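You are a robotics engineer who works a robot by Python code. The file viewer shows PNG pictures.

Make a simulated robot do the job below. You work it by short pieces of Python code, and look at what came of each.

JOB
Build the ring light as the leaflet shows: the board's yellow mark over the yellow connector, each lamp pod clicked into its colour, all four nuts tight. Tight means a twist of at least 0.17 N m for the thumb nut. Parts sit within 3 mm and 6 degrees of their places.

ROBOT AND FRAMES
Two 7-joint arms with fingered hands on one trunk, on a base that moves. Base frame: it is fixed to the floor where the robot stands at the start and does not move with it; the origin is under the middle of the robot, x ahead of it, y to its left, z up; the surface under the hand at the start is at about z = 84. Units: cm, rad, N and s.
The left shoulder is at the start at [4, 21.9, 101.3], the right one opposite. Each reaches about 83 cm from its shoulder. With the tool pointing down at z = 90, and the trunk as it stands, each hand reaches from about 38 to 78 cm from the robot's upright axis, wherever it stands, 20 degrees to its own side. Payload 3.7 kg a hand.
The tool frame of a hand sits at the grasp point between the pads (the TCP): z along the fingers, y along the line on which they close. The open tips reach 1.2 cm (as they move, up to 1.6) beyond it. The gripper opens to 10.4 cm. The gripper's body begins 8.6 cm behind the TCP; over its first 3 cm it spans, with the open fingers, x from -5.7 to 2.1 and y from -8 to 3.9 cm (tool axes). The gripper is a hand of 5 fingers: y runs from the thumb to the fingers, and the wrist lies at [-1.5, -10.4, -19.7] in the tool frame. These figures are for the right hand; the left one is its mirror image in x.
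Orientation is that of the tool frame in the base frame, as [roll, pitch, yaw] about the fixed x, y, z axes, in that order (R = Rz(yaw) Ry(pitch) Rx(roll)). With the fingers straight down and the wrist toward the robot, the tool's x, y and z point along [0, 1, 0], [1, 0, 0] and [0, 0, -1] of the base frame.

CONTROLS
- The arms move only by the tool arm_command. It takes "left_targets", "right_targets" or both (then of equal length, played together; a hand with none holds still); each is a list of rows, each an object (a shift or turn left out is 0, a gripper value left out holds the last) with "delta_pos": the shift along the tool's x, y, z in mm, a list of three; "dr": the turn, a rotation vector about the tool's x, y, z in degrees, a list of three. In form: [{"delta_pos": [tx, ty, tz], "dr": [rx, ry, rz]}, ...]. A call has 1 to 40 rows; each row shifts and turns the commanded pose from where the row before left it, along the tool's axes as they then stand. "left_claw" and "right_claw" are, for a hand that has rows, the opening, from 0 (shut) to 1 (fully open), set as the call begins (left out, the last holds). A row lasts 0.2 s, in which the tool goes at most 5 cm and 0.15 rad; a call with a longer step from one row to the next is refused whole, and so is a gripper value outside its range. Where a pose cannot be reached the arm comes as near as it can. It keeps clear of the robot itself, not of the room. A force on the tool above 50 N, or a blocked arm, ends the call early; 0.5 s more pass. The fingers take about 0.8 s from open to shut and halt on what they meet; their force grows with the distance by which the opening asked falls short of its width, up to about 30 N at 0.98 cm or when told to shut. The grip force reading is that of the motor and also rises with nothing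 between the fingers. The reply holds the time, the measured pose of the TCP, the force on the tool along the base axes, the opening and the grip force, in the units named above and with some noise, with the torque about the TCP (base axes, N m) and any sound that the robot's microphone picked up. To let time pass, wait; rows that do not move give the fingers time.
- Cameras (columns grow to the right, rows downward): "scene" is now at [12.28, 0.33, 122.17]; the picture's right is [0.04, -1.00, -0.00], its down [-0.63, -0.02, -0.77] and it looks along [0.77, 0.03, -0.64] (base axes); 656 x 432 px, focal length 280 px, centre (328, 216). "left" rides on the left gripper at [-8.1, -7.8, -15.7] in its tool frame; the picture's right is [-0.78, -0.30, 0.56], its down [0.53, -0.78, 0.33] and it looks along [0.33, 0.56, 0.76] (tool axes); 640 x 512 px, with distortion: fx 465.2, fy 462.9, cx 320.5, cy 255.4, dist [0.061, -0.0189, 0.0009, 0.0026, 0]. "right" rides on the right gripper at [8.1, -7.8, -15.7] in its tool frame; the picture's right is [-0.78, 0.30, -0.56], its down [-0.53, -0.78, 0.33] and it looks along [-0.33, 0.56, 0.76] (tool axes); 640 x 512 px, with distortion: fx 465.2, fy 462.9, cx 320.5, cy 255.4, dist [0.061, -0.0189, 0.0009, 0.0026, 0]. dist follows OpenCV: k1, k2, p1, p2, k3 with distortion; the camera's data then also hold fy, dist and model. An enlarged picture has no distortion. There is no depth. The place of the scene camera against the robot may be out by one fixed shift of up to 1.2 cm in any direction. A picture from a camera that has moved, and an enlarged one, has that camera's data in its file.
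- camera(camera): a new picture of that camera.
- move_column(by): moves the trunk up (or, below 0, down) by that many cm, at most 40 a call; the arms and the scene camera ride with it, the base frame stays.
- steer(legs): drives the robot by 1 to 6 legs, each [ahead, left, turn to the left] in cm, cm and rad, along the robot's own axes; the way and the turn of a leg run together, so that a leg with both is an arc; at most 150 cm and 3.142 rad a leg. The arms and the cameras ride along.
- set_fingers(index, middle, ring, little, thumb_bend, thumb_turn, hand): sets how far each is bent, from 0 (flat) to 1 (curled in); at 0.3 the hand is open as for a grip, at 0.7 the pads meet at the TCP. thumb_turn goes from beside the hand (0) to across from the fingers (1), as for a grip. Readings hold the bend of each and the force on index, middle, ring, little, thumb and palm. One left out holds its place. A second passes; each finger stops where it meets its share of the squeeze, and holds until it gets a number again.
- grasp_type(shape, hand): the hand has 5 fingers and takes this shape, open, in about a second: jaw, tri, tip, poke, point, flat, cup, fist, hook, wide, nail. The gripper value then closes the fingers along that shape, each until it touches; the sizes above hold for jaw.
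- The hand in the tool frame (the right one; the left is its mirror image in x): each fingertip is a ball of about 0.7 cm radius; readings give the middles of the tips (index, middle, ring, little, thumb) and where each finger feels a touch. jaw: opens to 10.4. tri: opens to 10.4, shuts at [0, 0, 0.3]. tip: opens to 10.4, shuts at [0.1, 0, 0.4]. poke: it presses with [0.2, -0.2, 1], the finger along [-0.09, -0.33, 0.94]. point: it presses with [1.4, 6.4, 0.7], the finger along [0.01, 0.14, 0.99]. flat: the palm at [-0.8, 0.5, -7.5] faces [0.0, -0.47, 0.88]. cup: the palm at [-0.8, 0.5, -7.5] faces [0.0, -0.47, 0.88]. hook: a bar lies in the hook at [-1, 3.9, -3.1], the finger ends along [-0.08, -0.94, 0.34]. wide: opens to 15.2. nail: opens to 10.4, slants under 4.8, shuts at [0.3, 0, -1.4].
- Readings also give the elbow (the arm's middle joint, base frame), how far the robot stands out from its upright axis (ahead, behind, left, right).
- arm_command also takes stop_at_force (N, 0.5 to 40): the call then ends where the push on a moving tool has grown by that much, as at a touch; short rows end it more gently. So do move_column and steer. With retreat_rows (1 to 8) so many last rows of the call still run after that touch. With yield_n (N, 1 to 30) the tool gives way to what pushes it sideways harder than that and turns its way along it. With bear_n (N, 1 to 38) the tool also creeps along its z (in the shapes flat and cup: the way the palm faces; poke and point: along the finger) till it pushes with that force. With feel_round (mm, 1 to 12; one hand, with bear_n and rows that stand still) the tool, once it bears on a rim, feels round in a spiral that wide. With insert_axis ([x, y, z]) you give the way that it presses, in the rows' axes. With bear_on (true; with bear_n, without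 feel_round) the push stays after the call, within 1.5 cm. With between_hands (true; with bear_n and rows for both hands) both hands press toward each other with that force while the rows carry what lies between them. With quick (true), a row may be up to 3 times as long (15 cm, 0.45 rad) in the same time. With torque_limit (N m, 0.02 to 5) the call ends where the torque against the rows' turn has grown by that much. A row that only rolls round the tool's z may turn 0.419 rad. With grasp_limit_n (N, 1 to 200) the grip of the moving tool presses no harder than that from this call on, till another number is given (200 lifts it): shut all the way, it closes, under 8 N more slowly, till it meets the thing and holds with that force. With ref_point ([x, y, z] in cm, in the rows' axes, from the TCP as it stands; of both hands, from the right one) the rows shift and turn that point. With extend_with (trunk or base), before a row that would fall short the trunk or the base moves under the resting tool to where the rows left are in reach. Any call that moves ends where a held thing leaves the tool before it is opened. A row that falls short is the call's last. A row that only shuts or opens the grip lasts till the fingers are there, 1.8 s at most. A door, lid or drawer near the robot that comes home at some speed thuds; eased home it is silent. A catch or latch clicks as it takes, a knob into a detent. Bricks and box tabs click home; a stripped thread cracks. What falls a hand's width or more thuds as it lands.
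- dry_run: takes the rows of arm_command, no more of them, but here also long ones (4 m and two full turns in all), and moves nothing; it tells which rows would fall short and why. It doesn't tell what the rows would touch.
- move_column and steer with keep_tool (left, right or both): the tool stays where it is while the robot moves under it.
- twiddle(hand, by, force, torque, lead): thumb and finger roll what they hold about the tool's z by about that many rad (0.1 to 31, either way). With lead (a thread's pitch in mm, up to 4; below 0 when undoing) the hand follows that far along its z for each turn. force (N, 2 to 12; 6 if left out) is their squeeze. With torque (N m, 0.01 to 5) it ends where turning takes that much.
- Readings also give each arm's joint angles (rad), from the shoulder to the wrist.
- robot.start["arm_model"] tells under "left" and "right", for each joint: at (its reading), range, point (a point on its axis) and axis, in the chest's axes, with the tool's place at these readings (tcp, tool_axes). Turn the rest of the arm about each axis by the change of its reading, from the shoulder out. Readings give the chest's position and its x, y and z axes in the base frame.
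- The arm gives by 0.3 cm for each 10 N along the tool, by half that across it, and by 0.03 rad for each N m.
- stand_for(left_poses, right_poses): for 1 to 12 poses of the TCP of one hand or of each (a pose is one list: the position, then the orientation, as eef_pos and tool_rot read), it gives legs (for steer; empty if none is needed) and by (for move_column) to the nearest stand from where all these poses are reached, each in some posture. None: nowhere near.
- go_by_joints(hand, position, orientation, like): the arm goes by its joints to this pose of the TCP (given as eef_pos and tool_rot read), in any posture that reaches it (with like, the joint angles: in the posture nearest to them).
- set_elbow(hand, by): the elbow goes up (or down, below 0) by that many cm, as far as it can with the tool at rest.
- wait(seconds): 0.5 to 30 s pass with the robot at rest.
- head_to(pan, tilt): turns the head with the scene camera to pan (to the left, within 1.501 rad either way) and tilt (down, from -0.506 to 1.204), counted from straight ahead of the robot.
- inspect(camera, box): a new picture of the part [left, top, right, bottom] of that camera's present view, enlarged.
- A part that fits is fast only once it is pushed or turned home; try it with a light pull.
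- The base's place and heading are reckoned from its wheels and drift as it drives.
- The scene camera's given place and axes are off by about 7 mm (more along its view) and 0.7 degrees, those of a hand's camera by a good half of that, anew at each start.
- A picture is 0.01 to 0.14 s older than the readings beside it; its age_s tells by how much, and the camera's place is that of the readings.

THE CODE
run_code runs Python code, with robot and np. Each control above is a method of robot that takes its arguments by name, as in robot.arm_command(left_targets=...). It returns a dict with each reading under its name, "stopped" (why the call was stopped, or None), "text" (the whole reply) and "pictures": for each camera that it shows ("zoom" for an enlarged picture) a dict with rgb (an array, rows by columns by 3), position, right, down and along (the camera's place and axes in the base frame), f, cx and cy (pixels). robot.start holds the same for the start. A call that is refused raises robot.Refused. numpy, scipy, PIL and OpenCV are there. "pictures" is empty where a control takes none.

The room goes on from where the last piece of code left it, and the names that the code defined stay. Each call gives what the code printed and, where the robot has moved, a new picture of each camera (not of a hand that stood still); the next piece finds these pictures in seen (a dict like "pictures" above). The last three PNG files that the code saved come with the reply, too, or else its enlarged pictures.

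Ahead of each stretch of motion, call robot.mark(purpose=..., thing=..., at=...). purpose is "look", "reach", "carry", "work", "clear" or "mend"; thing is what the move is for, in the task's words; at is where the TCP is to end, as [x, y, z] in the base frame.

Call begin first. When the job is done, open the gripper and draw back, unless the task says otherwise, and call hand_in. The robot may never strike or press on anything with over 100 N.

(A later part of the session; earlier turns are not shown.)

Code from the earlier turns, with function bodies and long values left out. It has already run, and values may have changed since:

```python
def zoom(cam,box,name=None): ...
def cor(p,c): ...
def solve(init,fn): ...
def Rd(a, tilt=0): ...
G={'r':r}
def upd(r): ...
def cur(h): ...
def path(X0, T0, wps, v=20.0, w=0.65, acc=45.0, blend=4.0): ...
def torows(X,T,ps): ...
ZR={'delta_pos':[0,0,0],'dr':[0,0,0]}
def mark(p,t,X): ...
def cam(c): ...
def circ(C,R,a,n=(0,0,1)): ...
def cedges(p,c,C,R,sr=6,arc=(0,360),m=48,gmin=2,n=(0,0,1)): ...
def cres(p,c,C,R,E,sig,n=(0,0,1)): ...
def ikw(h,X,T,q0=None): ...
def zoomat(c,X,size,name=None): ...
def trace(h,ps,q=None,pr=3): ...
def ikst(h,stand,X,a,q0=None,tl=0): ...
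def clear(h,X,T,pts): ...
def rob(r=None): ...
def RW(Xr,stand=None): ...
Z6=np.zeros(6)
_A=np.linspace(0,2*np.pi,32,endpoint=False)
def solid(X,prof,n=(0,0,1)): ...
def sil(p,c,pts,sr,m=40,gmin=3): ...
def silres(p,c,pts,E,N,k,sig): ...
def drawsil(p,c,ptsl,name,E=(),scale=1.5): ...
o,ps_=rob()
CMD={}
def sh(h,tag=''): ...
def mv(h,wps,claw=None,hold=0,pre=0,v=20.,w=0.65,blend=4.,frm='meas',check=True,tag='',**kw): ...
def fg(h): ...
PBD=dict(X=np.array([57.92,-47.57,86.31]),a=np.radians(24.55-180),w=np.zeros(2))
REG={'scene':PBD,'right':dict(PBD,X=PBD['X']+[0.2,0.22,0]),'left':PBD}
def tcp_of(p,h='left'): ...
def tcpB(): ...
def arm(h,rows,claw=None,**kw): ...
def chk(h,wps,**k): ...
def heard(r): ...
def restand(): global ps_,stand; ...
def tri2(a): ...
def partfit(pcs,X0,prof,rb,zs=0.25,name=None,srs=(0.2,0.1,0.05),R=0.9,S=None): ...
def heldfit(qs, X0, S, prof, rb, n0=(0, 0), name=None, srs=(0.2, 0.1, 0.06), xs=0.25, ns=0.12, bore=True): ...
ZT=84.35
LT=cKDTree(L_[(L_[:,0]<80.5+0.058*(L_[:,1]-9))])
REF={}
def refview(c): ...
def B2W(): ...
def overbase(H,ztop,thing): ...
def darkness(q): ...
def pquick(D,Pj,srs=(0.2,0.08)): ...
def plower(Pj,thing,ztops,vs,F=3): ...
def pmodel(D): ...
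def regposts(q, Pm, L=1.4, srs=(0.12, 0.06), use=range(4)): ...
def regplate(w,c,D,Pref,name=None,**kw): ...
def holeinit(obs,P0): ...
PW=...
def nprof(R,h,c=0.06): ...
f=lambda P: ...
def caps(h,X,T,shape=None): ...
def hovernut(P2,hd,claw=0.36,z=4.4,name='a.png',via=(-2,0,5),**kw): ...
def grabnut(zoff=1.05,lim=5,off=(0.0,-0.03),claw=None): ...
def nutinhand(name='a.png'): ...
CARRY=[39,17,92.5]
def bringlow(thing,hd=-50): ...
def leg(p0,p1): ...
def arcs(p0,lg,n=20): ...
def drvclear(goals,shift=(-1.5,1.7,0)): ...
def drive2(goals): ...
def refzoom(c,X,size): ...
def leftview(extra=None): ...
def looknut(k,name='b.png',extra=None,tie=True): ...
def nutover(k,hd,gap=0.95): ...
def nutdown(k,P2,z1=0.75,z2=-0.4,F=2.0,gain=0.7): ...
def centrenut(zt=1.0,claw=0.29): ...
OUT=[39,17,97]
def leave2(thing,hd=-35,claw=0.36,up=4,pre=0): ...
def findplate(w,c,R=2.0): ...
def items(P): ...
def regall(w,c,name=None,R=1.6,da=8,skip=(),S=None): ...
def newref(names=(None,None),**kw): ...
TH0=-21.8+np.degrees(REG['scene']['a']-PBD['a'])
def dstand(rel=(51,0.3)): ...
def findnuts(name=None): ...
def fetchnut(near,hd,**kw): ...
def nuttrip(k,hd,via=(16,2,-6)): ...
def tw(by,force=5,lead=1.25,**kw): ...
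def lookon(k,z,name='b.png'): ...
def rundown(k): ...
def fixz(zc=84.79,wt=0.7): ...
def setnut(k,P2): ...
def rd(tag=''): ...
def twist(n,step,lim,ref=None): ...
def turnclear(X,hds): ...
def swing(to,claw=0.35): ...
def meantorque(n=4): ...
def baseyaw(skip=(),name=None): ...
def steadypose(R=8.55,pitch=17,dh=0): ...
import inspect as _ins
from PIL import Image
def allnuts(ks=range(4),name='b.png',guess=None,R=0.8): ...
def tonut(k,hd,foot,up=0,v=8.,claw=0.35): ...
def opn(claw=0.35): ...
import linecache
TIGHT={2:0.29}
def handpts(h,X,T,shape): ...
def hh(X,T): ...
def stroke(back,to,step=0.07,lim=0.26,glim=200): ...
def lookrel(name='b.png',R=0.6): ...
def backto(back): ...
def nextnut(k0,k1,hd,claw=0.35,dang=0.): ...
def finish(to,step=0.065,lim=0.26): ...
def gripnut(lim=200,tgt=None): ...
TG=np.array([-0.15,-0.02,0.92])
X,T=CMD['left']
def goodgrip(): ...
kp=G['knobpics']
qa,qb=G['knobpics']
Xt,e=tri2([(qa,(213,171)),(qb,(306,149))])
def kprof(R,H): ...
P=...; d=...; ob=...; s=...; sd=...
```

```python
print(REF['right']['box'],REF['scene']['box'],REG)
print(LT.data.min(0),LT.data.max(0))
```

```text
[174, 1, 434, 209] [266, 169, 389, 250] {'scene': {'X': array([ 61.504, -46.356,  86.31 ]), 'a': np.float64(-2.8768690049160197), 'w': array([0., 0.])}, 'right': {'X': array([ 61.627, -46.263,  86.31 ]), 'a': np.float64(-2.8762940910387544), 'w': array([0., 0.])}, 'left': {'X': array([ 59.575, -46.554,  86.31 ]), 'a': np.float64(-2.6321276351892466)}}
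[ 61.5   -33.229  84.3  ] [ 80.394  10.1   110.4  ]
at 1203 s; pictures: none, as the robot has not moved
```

```python
KX=np.array([93.6,21.4,90.1]); SH=np.array([-1.7,1.7,0])
for st in [(25,13,0),(25,10,0),(26.5,14,-6),(26.5,19,-12),(24,8,0),(26,12,-10)]:
    out=[]
    for a in (-60,-45,-30,-15,0):
        q,e,m,pts=ikst('left',(*st,114.0),KX,a); out.append((a,round(float(e),2),round(float(m),2),clear('left',KX-SH,Rd(a),pts-SH)))
    print(st,out)
o,t=rob(); XR,TR=cur('right'); XP=RW([33,-23,104]); print(XP,XR)
```

```text
(25, 13, 0) [(-60, 0.0, 0.17, [19.6, 16.2, 18.6, 10.9]), (-45, 0.0, 0.61, [24.0, 15.7, 18.9, 8.1]), (-30, 0.0, 0.66, [25.3, 13.1, 17.8, 5.7]), (-15, 0.0, 0.66, [25.3, 10.4, 16.7, 4.4]), (0, 0.0, 0.62, [24.3, 7.7, 15.8, 4.7])]
(25, 10, 0) [(-60, 0.0, 0.24, [19.0, 16.0, 18.6, 10.9]), (-45, 0.0, 0.66, [23.1, 15.6, 18.9, 8.1]), (-30, 0.0, 0.72, [24.5, 13.1, 17.8, 5.7]), (-15, 0.0, 0.72, [24.6, 10.4, 16.7, 4.4]), (0, 0.0, 0.69, [23.7, 7.7, 15.8, 4.7])]
(26.5, 14, -6) [(-60, 0.0, 0.79, [25.5, 17.9, 18.6, 10.9]), (-45, 0.0, 0.85, [27.4, 15.7, 18.9, 8.1]), (-30, 0.0, 0.87, [28.0, 13.1, 17.8, 5.7]), (-15, 0.0, 0.85, [27.6, 10.4, 16.7, 4.4]), (0, 0.0, 0.73, [26.3, 7.7, 15.8, 4.7])]
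(26.5, 19, -12) [(-60, 0.0, 0.88, [28.7, 17.9, 18.6, 10.9]), (-45, 0.0, 0.92, [30.1, 15.7, 18.9, 8.1]), (-30, 0.0, 0.9, [30.3, 13.1, 17.8, 5.7]), (-15, 0.0, 0.81, [29.5, 10.4, 16.7, 4.4]), (0, 0.0, 0.67, [28.0, 7.7, 15.8, 4.7])]
(24, 8, 0) [(-60, 0.84, 0.15, [18.0, 15.1, 18.6, 10.9]), (-45, 0.0, 0.55, [21.3, 15.2, 18.9, 8.1]), (-30, 0.0, 0.72, [23.1, 13.1, 17.8, 5.7]), (-15, 0.0, 0.73, [23.5, 10.4, 16.7, 4.4]), (0, 0.0, 0.71, [22.7, 7.7, 15.8, 4.7])]
(26, 12, -10) [(-60, 0.0, 0.84, [25.5, 17.9, 18.6, 10.9]), (-45, 0.0, 0.92, [27.3, 15.7, 18.9, 8.1]), (-30, 0.0, 0.92, [27.9, 13.1, 17.8, 5.7]), (-15, 0.0, 0.85, [27.6, 10.4, 16.7, 4.4]), (0, 0.0, 0.73, [26.4, 7.7, 15.8, 4.7])]
[ 35.754 -61.048 104.   ] [ 48.21 -51.13  84.03]
at 1203 s; pictures: none, as the robot has not moved
```

```python
for st in [(26,0,-10),(26,4,-10),(26,-3,-5),(26,2,-15),(27,6,-18),(26,6,-12),(27,0,-18)]:
    out=[]
    for a in (-50,-35,-20):
        q,e,m,pts=ikst('left',(*st,114.0),KX,a); out.append((a,round(float(e),2),round(float(m),2),clear('left',KX-SH,Rd(a),pts-SH)))
    print(st,out)
```

```text
(26, 0, -10) [(-50, 0.0, 0.85, [21.7, 16.0, 19.0, 9.1]), (-35, 0.0, 0.93, [23.4, 14.0, 18.2, 6.5]), (-20, 0.0, 0.94, [24.0, 11.4, 17.0, 4.7])]
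(26, 4, -10) [(-50, 0.0, 0.87, [23.7, 16.4, 19.0, 9.1]), (-35, 0.0, 0.94, [25.1, 14.0, 18.2, 6.5]), (-20, 0.0, 0.92, [25.4, 11.4, 17.0, 4.7])]
(26, -3, -5) [(-50, 0.0, 0.77, [18.7, 15.3, 19.0, 9.1]), (-35, 0.0, 0.92, [20.9, 13.9, 18.2, 6.5]), (-20, 0.0, 0.94, [21.8, 11.4, 17.0, 4.7])]
(26, 2, -15) [(-50, 0.0, 0.88, [23.8, 16.4, 19.0, 9.1]), (-35, 0.0, 0.95, [25.2, 14.0, 18.2, 6.5]), (-20, 0.0, 0.94, [25.6, 11.4, 17.0, 4.7])]
(27, 6, -18) [(-50, 0.0, 0.92, [26.9, 16.5, 19.0, 9.1]), (-35, 0.0, 0.96, [27.9, 14.0, 18.2, 6.5]), (-20, 0.0, 0.91, [27.9, 11.4, 17.0, 4.7])]
(26, 6, -12) [(-50, 0.0, 0.89, [25.0, 16.5, 19.0, 9.1]), (-35, 0.0, 0.94, [26.2, 14.0, 18.2, 6.5]), (-20, 0.0, 0.91, [26.5, 11.4, 17.0, 4.7])]
(27, 0, -18) [(-50, 0.0, 0.9, [24.1, 16.5, 19.0, 9.1]), (-35, 0.0, 0.98, [25.5, 14.0, 18.2, 6.5]), (-20, 0.0, 0.97, [25.9, 11.4, 17.0, 4.7])]
at 1203 s; pictures: none, as the robot has not moved
```

```python
def two(wl,wr,**k):
    XL,TL=CMD['left']; XR,TR=CMD.get('right',cur('right'))
    pl=path(XL,TL,wl,**k); pr_=path(XR,TR,wr,**k); rl=torows(XL,TL,pl); rr=torows(XR,TR,pr_); n=max(len(rl),len(rr))
    return rl+[ZR]*(n-len(rl)),rr+[ZR]*(n-len(rr)),pl,pr_
CMD['right']=cur('right'); restand()
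OUT2=[33,24,98.5]; X,T=CMD['left']; XR,TR=CMD['right']
wl=[(X+[0,0,4],T,10,1.5),(X+[-4,5,8],Rd(-85),20,4),(RW(OUT2),Rd(ps_-28),22)]
wr=[(XR+[-0.3,-0.1,3.5],TR,8,1.5),(RW([33,-23,104]),Rd(ps_+45),20)]
rl,rr,pl,pr_=two(wl,wr); print(len(rl),len(pl),len(pr_),chk('left',wl))
print(robot.dry_run(left_targets=rl,right_targets=rr)['text'])
md=[]
for i in range(len(rl)):
    SR=handpts('right',*pr_[min(i,len(pr_)-1)],'point'); md.append(round(hh(*pl[min(i,len(pl)-1)]),1))
print(md)
trace('left',pl,pr=4); trace('right',pr_,pr=4)
```

```text
12 12 10 [11.1  9.1  7.9 17.5]
left hand would fall short: row 12 (row 12: joint 4 at its end (1 is at the shoulder); short by 0.8 cm and 0.035 rad; the last pose is in reach with the trunk moved by -5.0 cm; with extend_with the robot looks for a place from which the rows are in reach)
left fingertips at the last pose, as now bent (base frame): [[52.9, -19.3, 98.0], [54.1, -18.2, 98.0], [53.1, -14.7, 104.1], [53.9, -13.8, 104.6], [50.0, -14.9, 98.0]]
right fingertips at the last pose, as now bent (base frame): [[41.3, -57.1, 103.4], [36.1, -62.0, 109.3], [36.5, -63.5, 109.9], [37.0, -64.6, 110.3], [38.3, -57.9, 106.2]]
[np.float64(3.0), np.float64(3.3), np.float64(3.9), np.float64(5.9), np.float64(9.2), np.float64(13.7), np.float64(18.9), np.float64(24.4), np.float64(29.6), np.float64(33.6), np.float64(36.0), np.float64(36.8)]
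0 [ 57.2 -43.   91. ] [ 1.3   0.54 -1.3   1.66  1.57 -1.1  -0.36] e 0.00 m 0.85 elb [ 54.  -4. 107.] wr [ 61. -33. 111.]
4 [ 53.8 -38.   97.6] [ 1.41  0.72 -1.25  2.01  1.48 -1.17  0.11] e 0.00 m 0.51 elb [ 54.   1. 110.] wr [ 55. -27. 117.]
8 [ 52.2 -23.5  98.4] [ 1.41  1.26 -1.2   2.42  1.4  -1.18  0.51] e 0.00 m 0.09 elb [ 45.  15. 113.] wr [ 48. -14. 118.]
11 [ 51.7 -16.8  98.5] [ 1.28  1.53 -1.06  2.51  1.42 -1.15  0.56] e 0.32 m 0.00 elb [ 37.  20. 114.] wr [ 46.  -8. 118.]
0 [ 48.1 -51.2  84.9] [ 0.81  0.99 -1.28  2.3   0.32 -0.84  0.92] e 0.00 m 0.21 elb [ 13. -79. 101.] wr [ 33. -57. 100.]
4 [ 43.8 -54.5  93. ] [ 0.94  1.18 -1.05  2.45  0.89 -0.97  0.64] e 0.00 m 0.06 elb [ 10. -81. 107.] wr [ 31. -60. 110.]
8 [ 36.2 -60.7 103.4] [ 1.31  1.43 -0.9   2.39  1.73 -1.23  0.21] e 0.00 m 0.13 elb [  4. -82. 114.] wr [ 27. -67. 123.]
9 [ 35.8 -61.  104. ] [ 1.35  1.44 -0.91  2.37  1.76 -1.26  0.19] e 0.00 m 0.14 elb [  4. -81. 114.] wr [ 27. -67. 124.]
at 1203 s; pictures: scene
```

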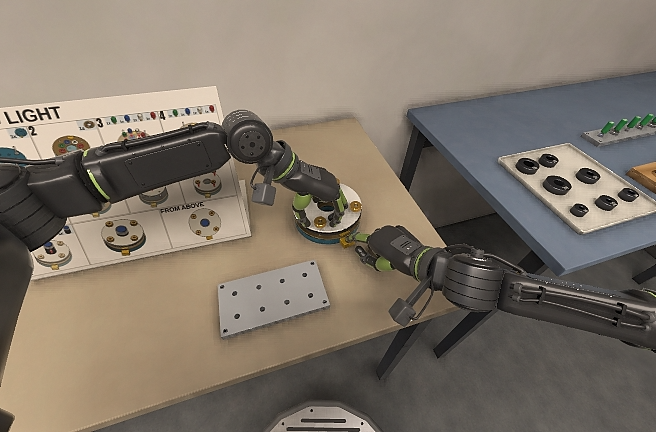

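```python
OUT2=[39,18,98]
wl=[(X+[0,0,4],T,10,1.5),(X+[-2,5,7.5],Rd(-90),20,4),(RW(OUT2),Rd(ps_-32),22)]
rl,rr,pl,pr_=two(wl,wr); print(len(rl),chk('left',wl))
t=robot.dry_run(left_targets=rl,right_targets=rr)['text']; print(t[:300]); trace('left',pl,pr=5)
def drvclear2(goals,pts,shift=(-1.7,1.7,0)):
    o,t=rob(); p=(o[0],o[1],t); m=99
    for g in goals:
        for st in arcs(p,leg(p,g)): m=min(m,LT.query(np.array([RW(a,st) for a in pts])-shift)[0].min()-1.5)
        p=g
    return round(m,1)
pts=np.array(OUT2)+np.array([[-a,b,c] for a,b,c in [(0,0,1),(0,4.5,-2),(-4.5,3,-3),(-4.5,3,-9),(1,3,-8),(0,-5,-3),(0,1,6)]])@Rd(-32).T
for gs in ([(25,8,-12)],[(17,3,-12),(25.5,8,-12)],[(24,9,-10)]): print(gs,drvclear2(gs,pts))
```

```text
11 [11.1  9.2  7.8 17.5]
every row is in reach
left fingertips at the last pose, as now bent (base frame): [[56.3, -27.1, 97.5], [57.7, -26.0, 97.5], [56.9, -22.5, 103.7], [57.7, -21.6, 104.2], [53.7, -22.5, 97.6]]
right fingertips at the last pose, as now bent (base frame): [[41.3, -57.1, 103.4], [36.1, -62.0, 109.3], [36.
0 [ 57.2 -43.   91.1] [ 1.3   0.54 -1.3   1.66  1.57 -1.1  -0.36] e 0.00 m 0.85 elb [ 54.  -4. 107.] wr [ 61. -33. 111.]
5 [ 55.2 -34.2  97.8] [ 1.41  0.85 -1.24  2.07  1.47 -1.17  0.17] e 0.00 m 0.44 elb [ 52.   5. 111.] wr [ 55. -24. 118.]
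10 [ 55.3 -24.5  98. ] [ 1.43  1.18 -1.25  2.35  1.29 -1.22  0.64] e 0.00 m 0.17 elb [ 46.  13. 112.] wr [ 50. -15. 118.]
[(25, 8, -12)] -1.0
[(17, 3, -12), (25.5, 8, -12)] 1.7
[(24, 9, -10)] 0.2
at 1203 s; pictures: scene
```

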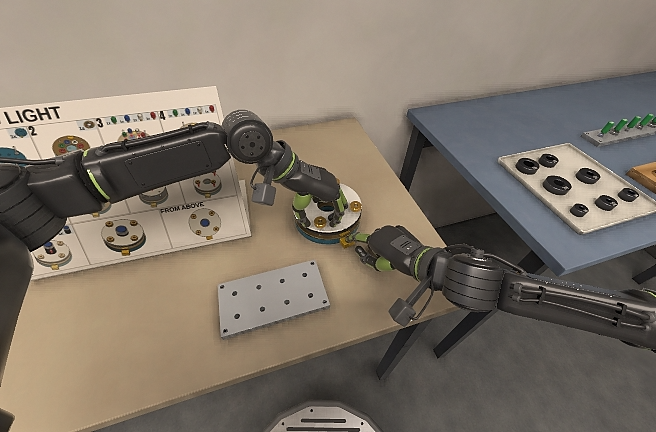

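```python
def run2(rl,rr,tag='',**kw):
    r=upd(robot.arm_command(left_targets=rl,right_targets=rr,**kw)); CMD['left']=cur('left'); CMD['right']=cur('right'); sh('left',tag); sh('right',tag); return r
mark('clear','thumb nut',RW(OUT2)); r=run2(rl,rr,'away'); print(heard(r))
for c in ('scene','right'): REG[c]=dict(X=REG[c]['X']+[0.66,-0.36,0],a=np.radians(-168.1),w=np.zeros(2))
newref(('a.png','b.png'))
for gs in ([(16,6,-10),(24.5,12,-8)],[(15,5,-10),(24,12,-8)],[(23,14,-8)]): print(gs,drvclear2(gs,pts))
```

```text
away t 1205.9 [ 55.2  -24.63  98.14] hd -51.8 tilt [ 0.4 -0.2] F [0.1, 0.0, -0.2] gap 3.7 ff [0.0, 0.0, 0.1] m-c [0. 0. 0.]  
away t 1205.9 [ 36.05 -61.12 103.75] hd 24.8 tilt [-1.5 -0.8] F [-0.3, -0.7, -0.7] gap 9.6 ff [0.1, 0.0, 0.0] m-c [0. 0. 0.]  
[]
  reg scene [ 62.2  -46.73] a -168.13 vs plate [-0.01 -0.05] inl 157/160
  reg right [ 62.48 -46.57] a -168.04 vs plate [ 0.02 -0.04] inl 161/161
[(16, 6, -10), (24.5, 12, -8)] 5.3
[(15, 5, -10), (24, 12, -8)] 5.7
[(23, 14, -8)] 1.5
at 1206 s; pictures: scene, right, left, a.png, b.png
```

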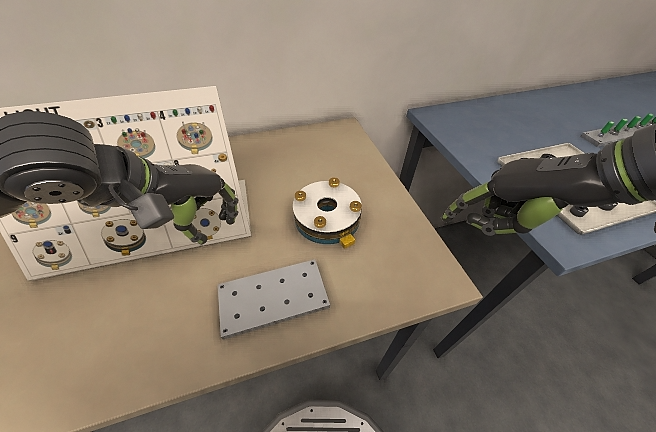

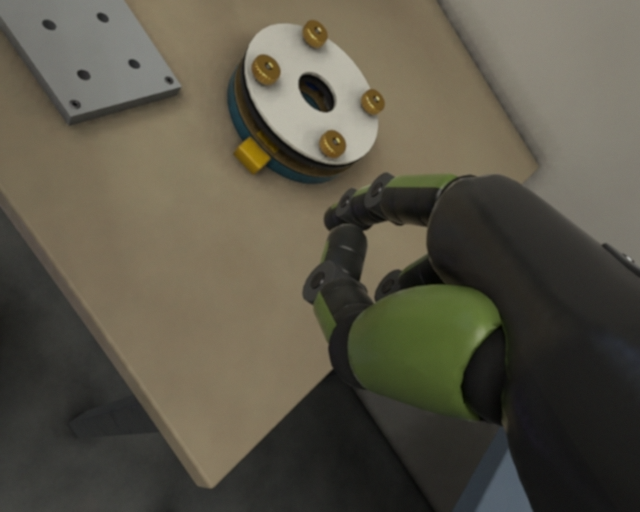

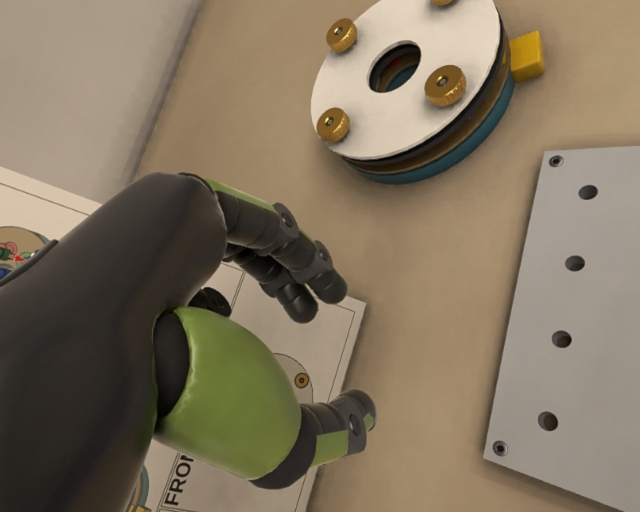

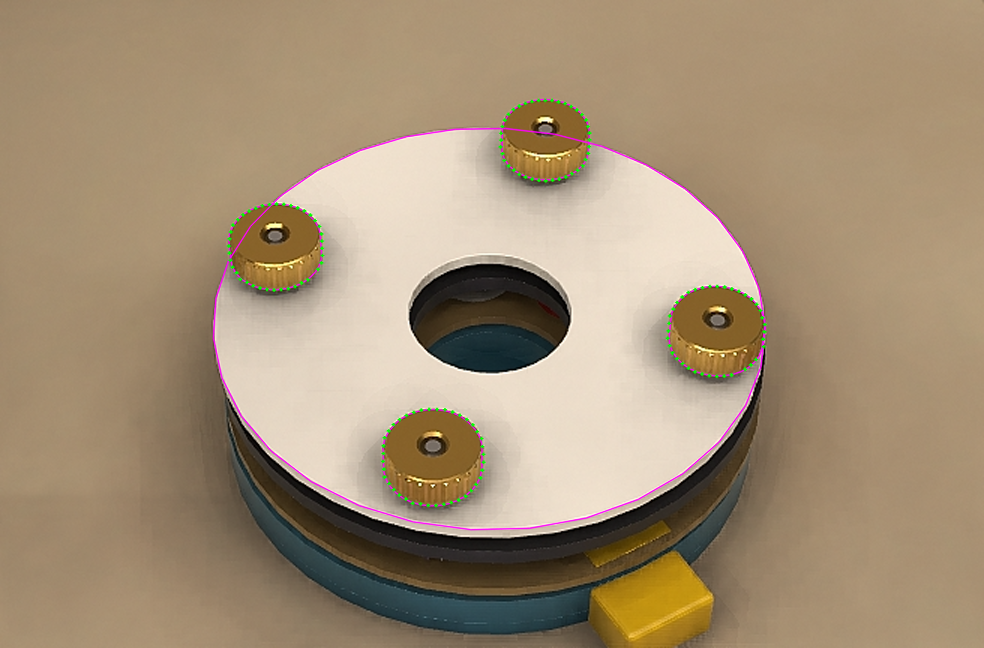

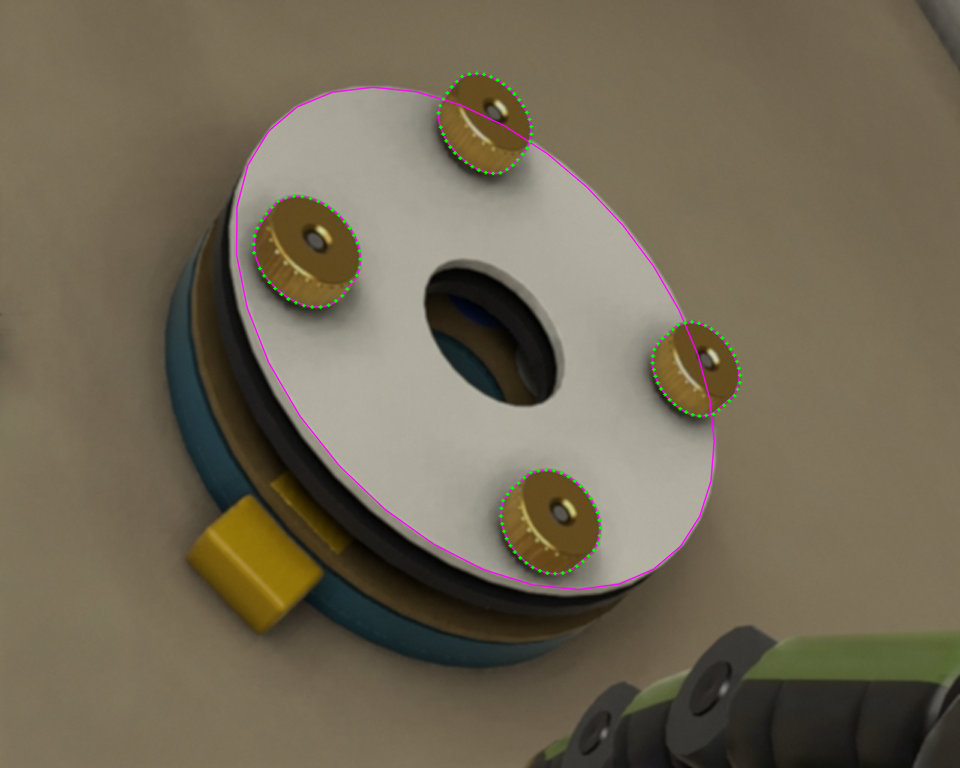

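```python
zoom('scene',[5,195,165,290],'a.png')
G['light_scene']=cam('scene')
Tst=(24.5,12,-8); mark('reach','knob',RW(OUT2,Tst)); r=drive2([(16,6,-10),Tst]); print(heard(r))
pS=zoomat('scene',np.array([93.6,21.4,87.5]),12)
KP=kprof(2.10,6.6)
Xk=partfit([(pS,'scene')],[93.6,21.4,ZT],KP,1.70,zs=0.1,name='b.png',R=2.0,srs=(0.3,0.15,0.08))
```

```text
drive [24.39, 11.63, -0.141] dt 3.7 None
[]
part [93.87 21.3  84.28] sd [0.05 0.01 0.04] inl 65/69
at 1210 s; pictures: scene, right, left, a.png, b.png
```

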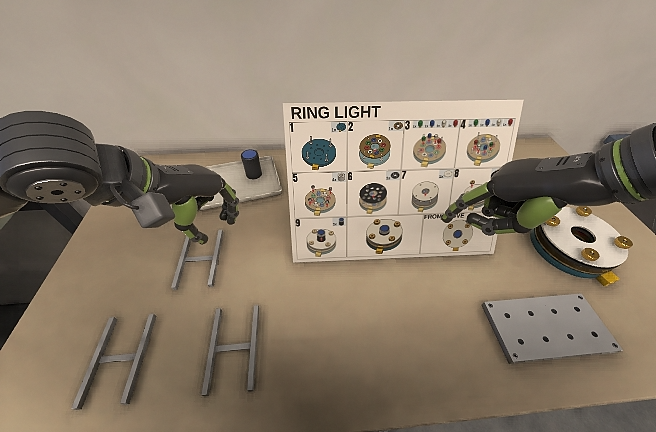

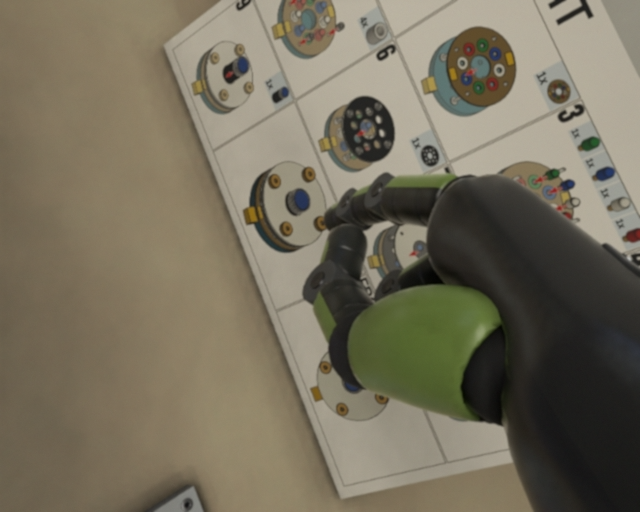

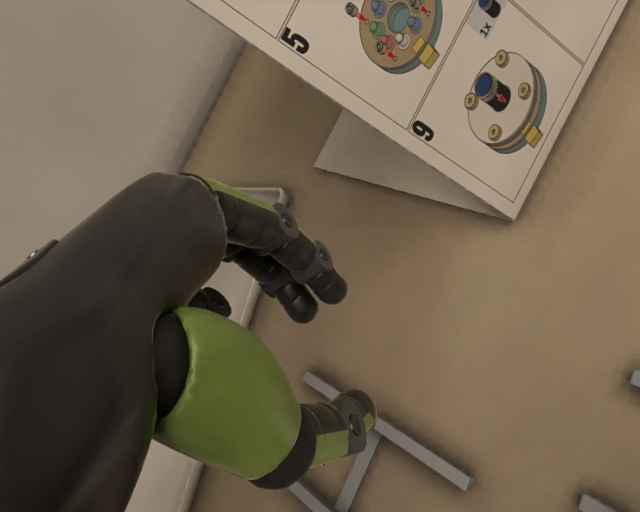

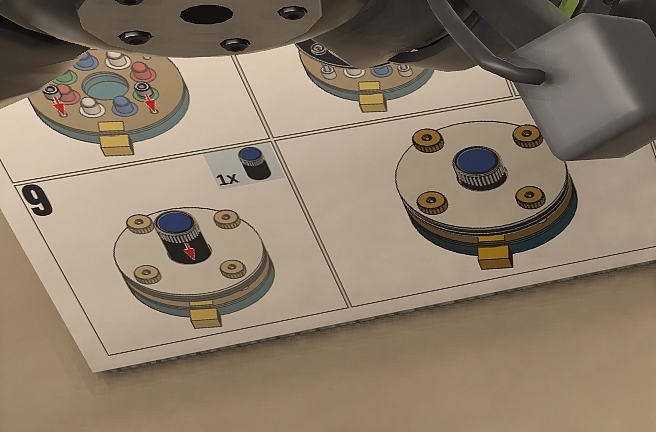

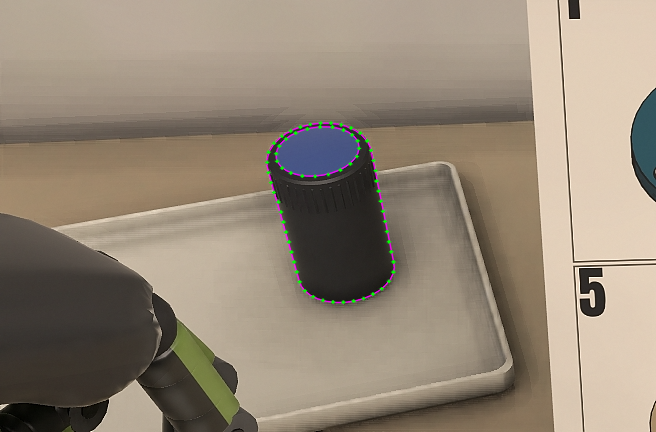

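```python
X,T=CMD['left']; T1=Rd(-45); X1=np.r_[Xk[:2],93.4]; mark('reach','knob',np.r_[Xk[:2],90.1])
wp=[(X1+[-2.5,0.3,3.5],T1,22,3),(X1,T1,9)]
m=np.full(4,99.); q=G['r']['left_joint angles']
for a,b in path(X,T,wp):
    q,e,mm,pp=ikw('left',a,b,q); m=np.minimum(m,clear('left',a-SH,b,pp-SH))
print(m); assert m.min()>2
mv('left',wp,claw=0.57,frm='cmd',tag='hover',grasp_limit_n=10,hold=1)
p=zoomat('left',Xk+[0,0,4],11); Xc,Tc=tcp_of(p)
Xs=partfit([(p,'left')],Xk,KP,1.70,zs=0.15,name='a.png',R=1.0,srs=(0.3,0.15,0.08),S=caps('left',Xc,Tc)); G['foot']=Tc.T@(Xs-Xc); print(G['foot']); fg('left')
```

```text
[25.5 15.5  7.9  7.6]
hover t 1212.9 [93.75 21.39 93.3 ] hd -44.9 tilt [-0.2  0. ] F [0.2, 0.1, 0.0] gap 5.78 ff [0.1, 0.0, 0.0] m-c [-0.08  0.06 -0.07]  
part [93.58 21.24 84.44] sd [0.01 0.   0.02] inl 63/69
[-0.079 -0.028  8.835]
   tips [[-0.8, 3.63, 0.3], [0.87, 3.58, 0.38], [0.05, -3.74, 0.31]] touch None
at 1213 s; pictures: scene, left, a.png
```

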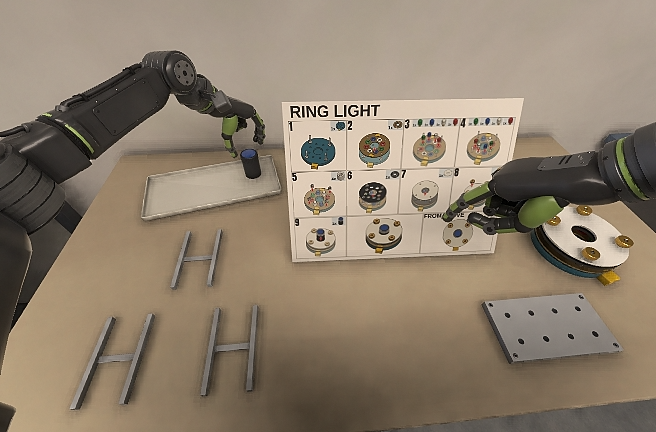

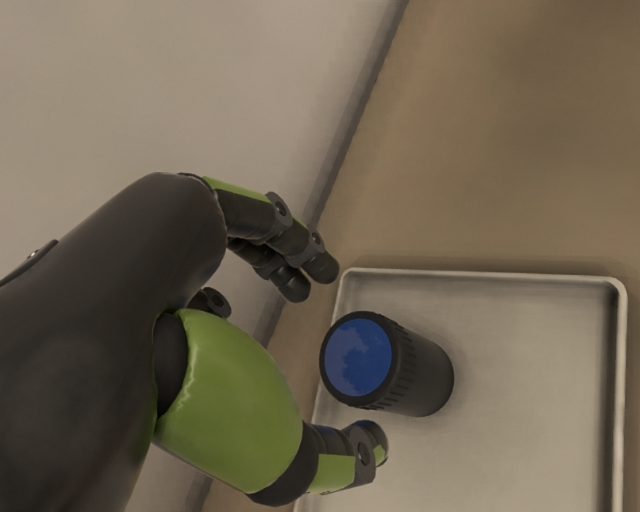

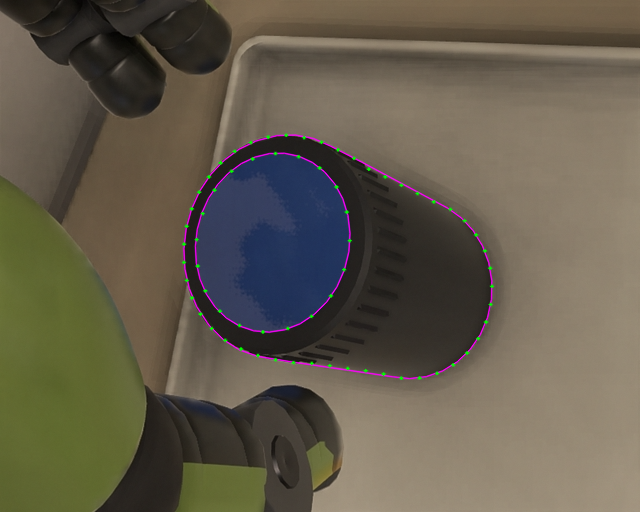

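```python
X,T=CMD['left']; tg=np.array([-0.08,-0.11,5.78]); X1=X+T@(G['foot']-tg); mark('reach','knob',X1)
r=mv('left',[(X1,T,5)],frm='cmd',tag='down'); G['foot']=tg.copy()
assert max(r['left_finger forces'])<0.6
r=arm('left',[ZR]*2,claw=0.0,grasp_limit_n=10); sh('left','grip'); fg('left')
def knobinhand(name='a.png',n0=(0,0)):
    p=zoom('left',[280,280,500,460]); Xc,Tc=tcp_of(p); q=cor(p,'left')
    Ph=heldfit([q],Xc+Tc@G['foot'],caps('left',Xc,Tc),KP,1.70,n0=n0,srs=(0.3,0.15,0.08),xs=0.2,ns=0.08)
    drawsil(q,Z6,[solid(Ph['X'],KP,Ph['nv']),circ(Ph['X']+6.6*Ph['nv'],1.7,_A,Ph['nv'])],name)
    G['foot']=Tc.T@(Ph['X']-Xc); G['nt']=Tc.T@Ph['nv']; print('  knob foot',np.round(G['foot'],2),'tilt',np.round(np.degrees(Ph['n']),1),Ph['inl'],'top',np.round(G['foot']+6.6*G['nt'],2)); return Ph
Ph=knobinhand()
```

```text
down t 1214.0 [93.94 21.27 90.3 ] hd -44.9 tilt [-0.2 -0. ] F [-0.5, 0.3, 0.7] gap 5.78 ff [0.1, 0.1, 0.1] m-c [ 0.04  0.   -0.01]  
grip t 1215.9 [93.94 21.29 90.34] hd -44.9 tilt [-0.2 -0. ] F [0.4, -0.6, 1.2] gap 3.41 ff [4.7, 4.2, 8.2] m-c [0.03 0.01 0.02]  
   tips [[-0.88, 2.43, 0.38], [0.75, 2.3, 0.34], [-0.03, -2.66, 0.3]] touch [[-0.58, 1.87, 0.42], [0.65, 1.81, 0.42], [-0.13, -2.16, 0.3]]
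  knob foot [-0.14 -0.17  5.92] tilt [ 0.  -0.1] 55/60 top [-0.14 -0.18 -0.68]
at 1216 s; pictures: scene, left, a.png
```

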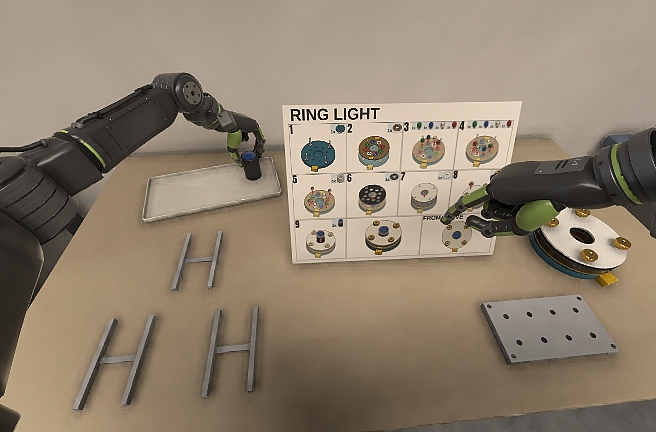

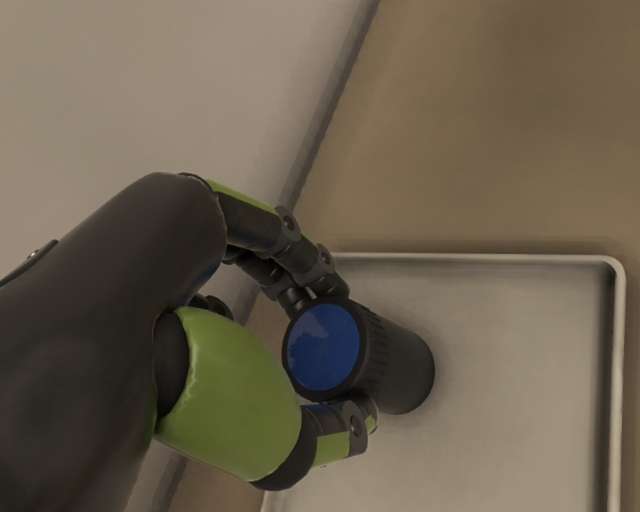

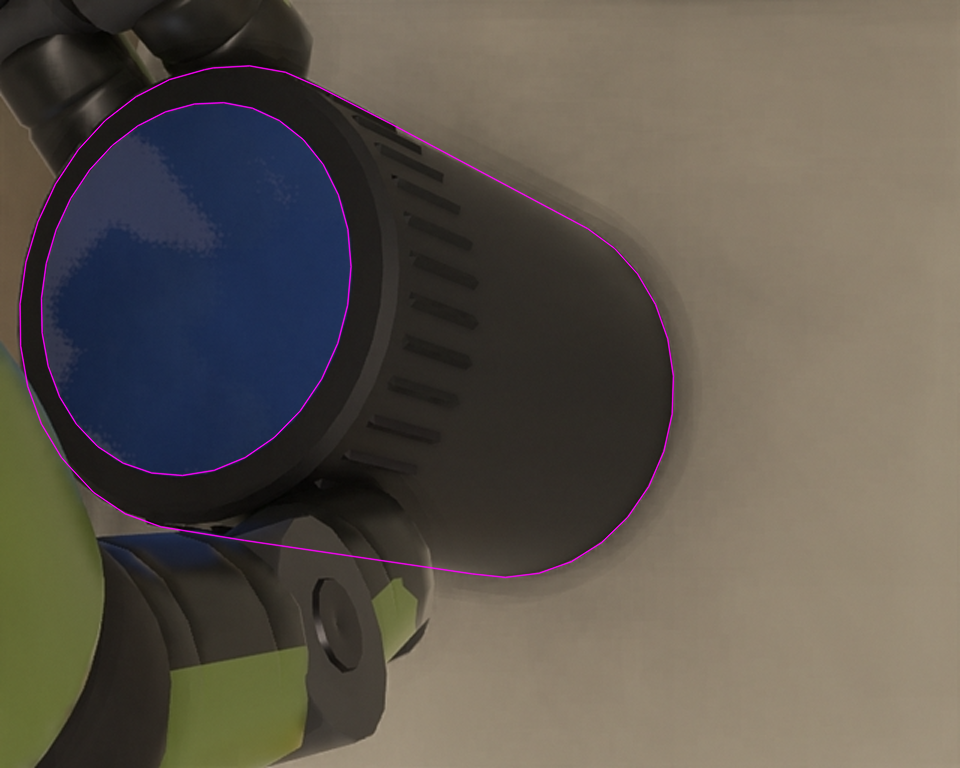

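```python
X,T=CMD['left']; Xc_=RW(OUT2); mark('carry','knob',Xc_)
wp=[(X+[0,0,3.0],T,5,1.0),(np.r_[X[:2]+[-5,0.5],97],T,15,3),(Xc_,Rd(ps_-48),20)]
m=np.full(4,99.); q=G['r']['left_joint angles']
for a,b in path(X,T,wp):
    q,e,mm,pp=ikw('left',a,b,q); m=np.minimum(m,clear('left',a-SH,b,pp-SH))
print(m); assert m.min()>2
r=mv('left',wp,frm='cmd',tag='carry'); fg('left'); print(heard(r)); Ph=knobinhand()
D_=dstand(); print(D_); pts=np.array(OUT2)+np.array([[-a,b,c] for a,b,c in [(0,0,1),(0,4.5,-2),(-4.5,3,-3),(-4.5,3,-9),(1,3,-8),(0,-5,-3),(0,1,6)]])@Rd(-48).T
print(drvclear2([(16,6,-10),D_],pts),drvclear2([(16,6,-10),D_],pts,shift=(0,0,0)))
```

```text
[25.5 15.6  7.7  7.5]
carry t 1219.0 [65.65 23.97 97.95] hd -55.8 tilt [0.1 0. ] F [0.6, -0.9, -2.3] gap 3.41 ff [5.0, 4.4, 9.2] m-c [ 0.1   0.09 -0.05]  
   tips [[-0.93, 2.29, 0.36], [0.84, 2.32, 0.39], [-0.03, -2.66, 0.3]] touch [[-0.62, 1.9, 0.36], [0.68, 1.71, 0.43], [-0.06, -2.24, 0.29]]
[]
  knob foot [-0.09 -0.19  5.92] tilt [-0.4 -0.3] 55/59 top [-0.13 -0.2  -0.68]
(np.float64(14.451410934504914), np.float64(-29.101624645409647), np.float64(-20.45882338393769))
4.4 5.9
at 1219 s; pictures: scene, left, a.png
```

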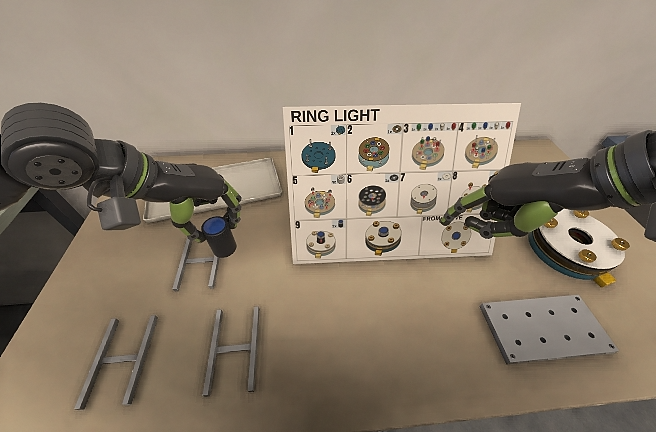

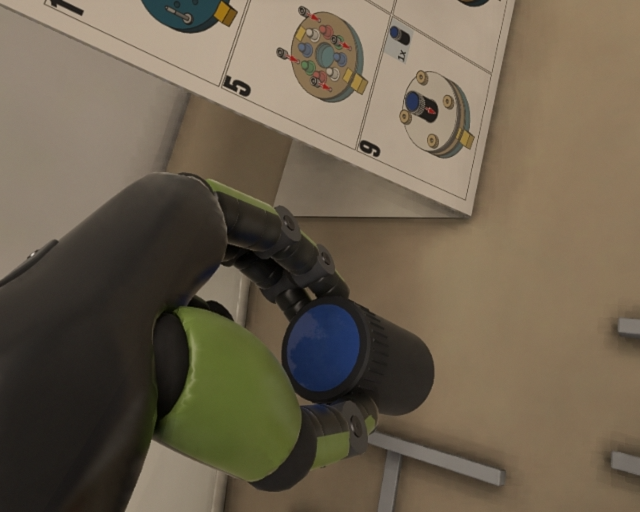

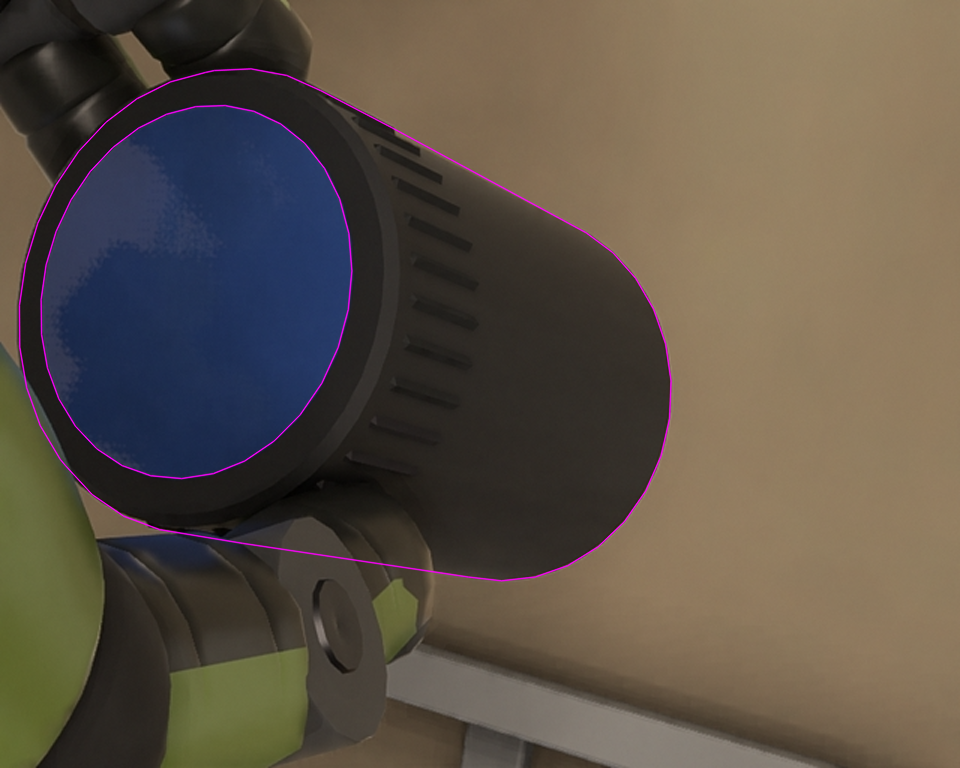

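```python
mark('carry','knob',RW(OUT2,D_)); r=drive2([(16,6,-10),D_]); print(heard(r)); fg('left')
newref(('a.png','b.png')); C,Rz,da=B2W(); print(C,np.degrees(PBD['a']+da),PW['X'],PBD['X'])
Ph=knobinhand('c.png')
```

```text
drive [14.32, -28.86, -0.351] dt 3.6 None
[]
   tips [[-0.93, 2.29, 0.36], [0.84, 2.32, 0.39], [-0.03, -2.66, 0.3]] touch [[-0.69, 1.89, 0.43], [0.81, 1.84, 0.45], [-0.01, -2.28, 0.34]]
  reg scene [ 62.13 -46.72] a -168.02 vs plate [-0.01 -0.05] inl 152/156
  reg right [ 62.21 -46.64] a -168.05 vs plate [ 0.02 -0.03] inl 159/162
[ 62.169 -46.679  86.31 ] -168.03404693424264 [ 57.864 -47.437  88.83 ] [ 57.92 -47.57  86.31]
  knob foot [-0.07 -0.19  5.92] tilt [-0.2 -0.3] 57/60 top [-0.09 -0.19 -0.68]
at 1223 s; pictures: scene, right, left, a.png, b.png, c.png
```

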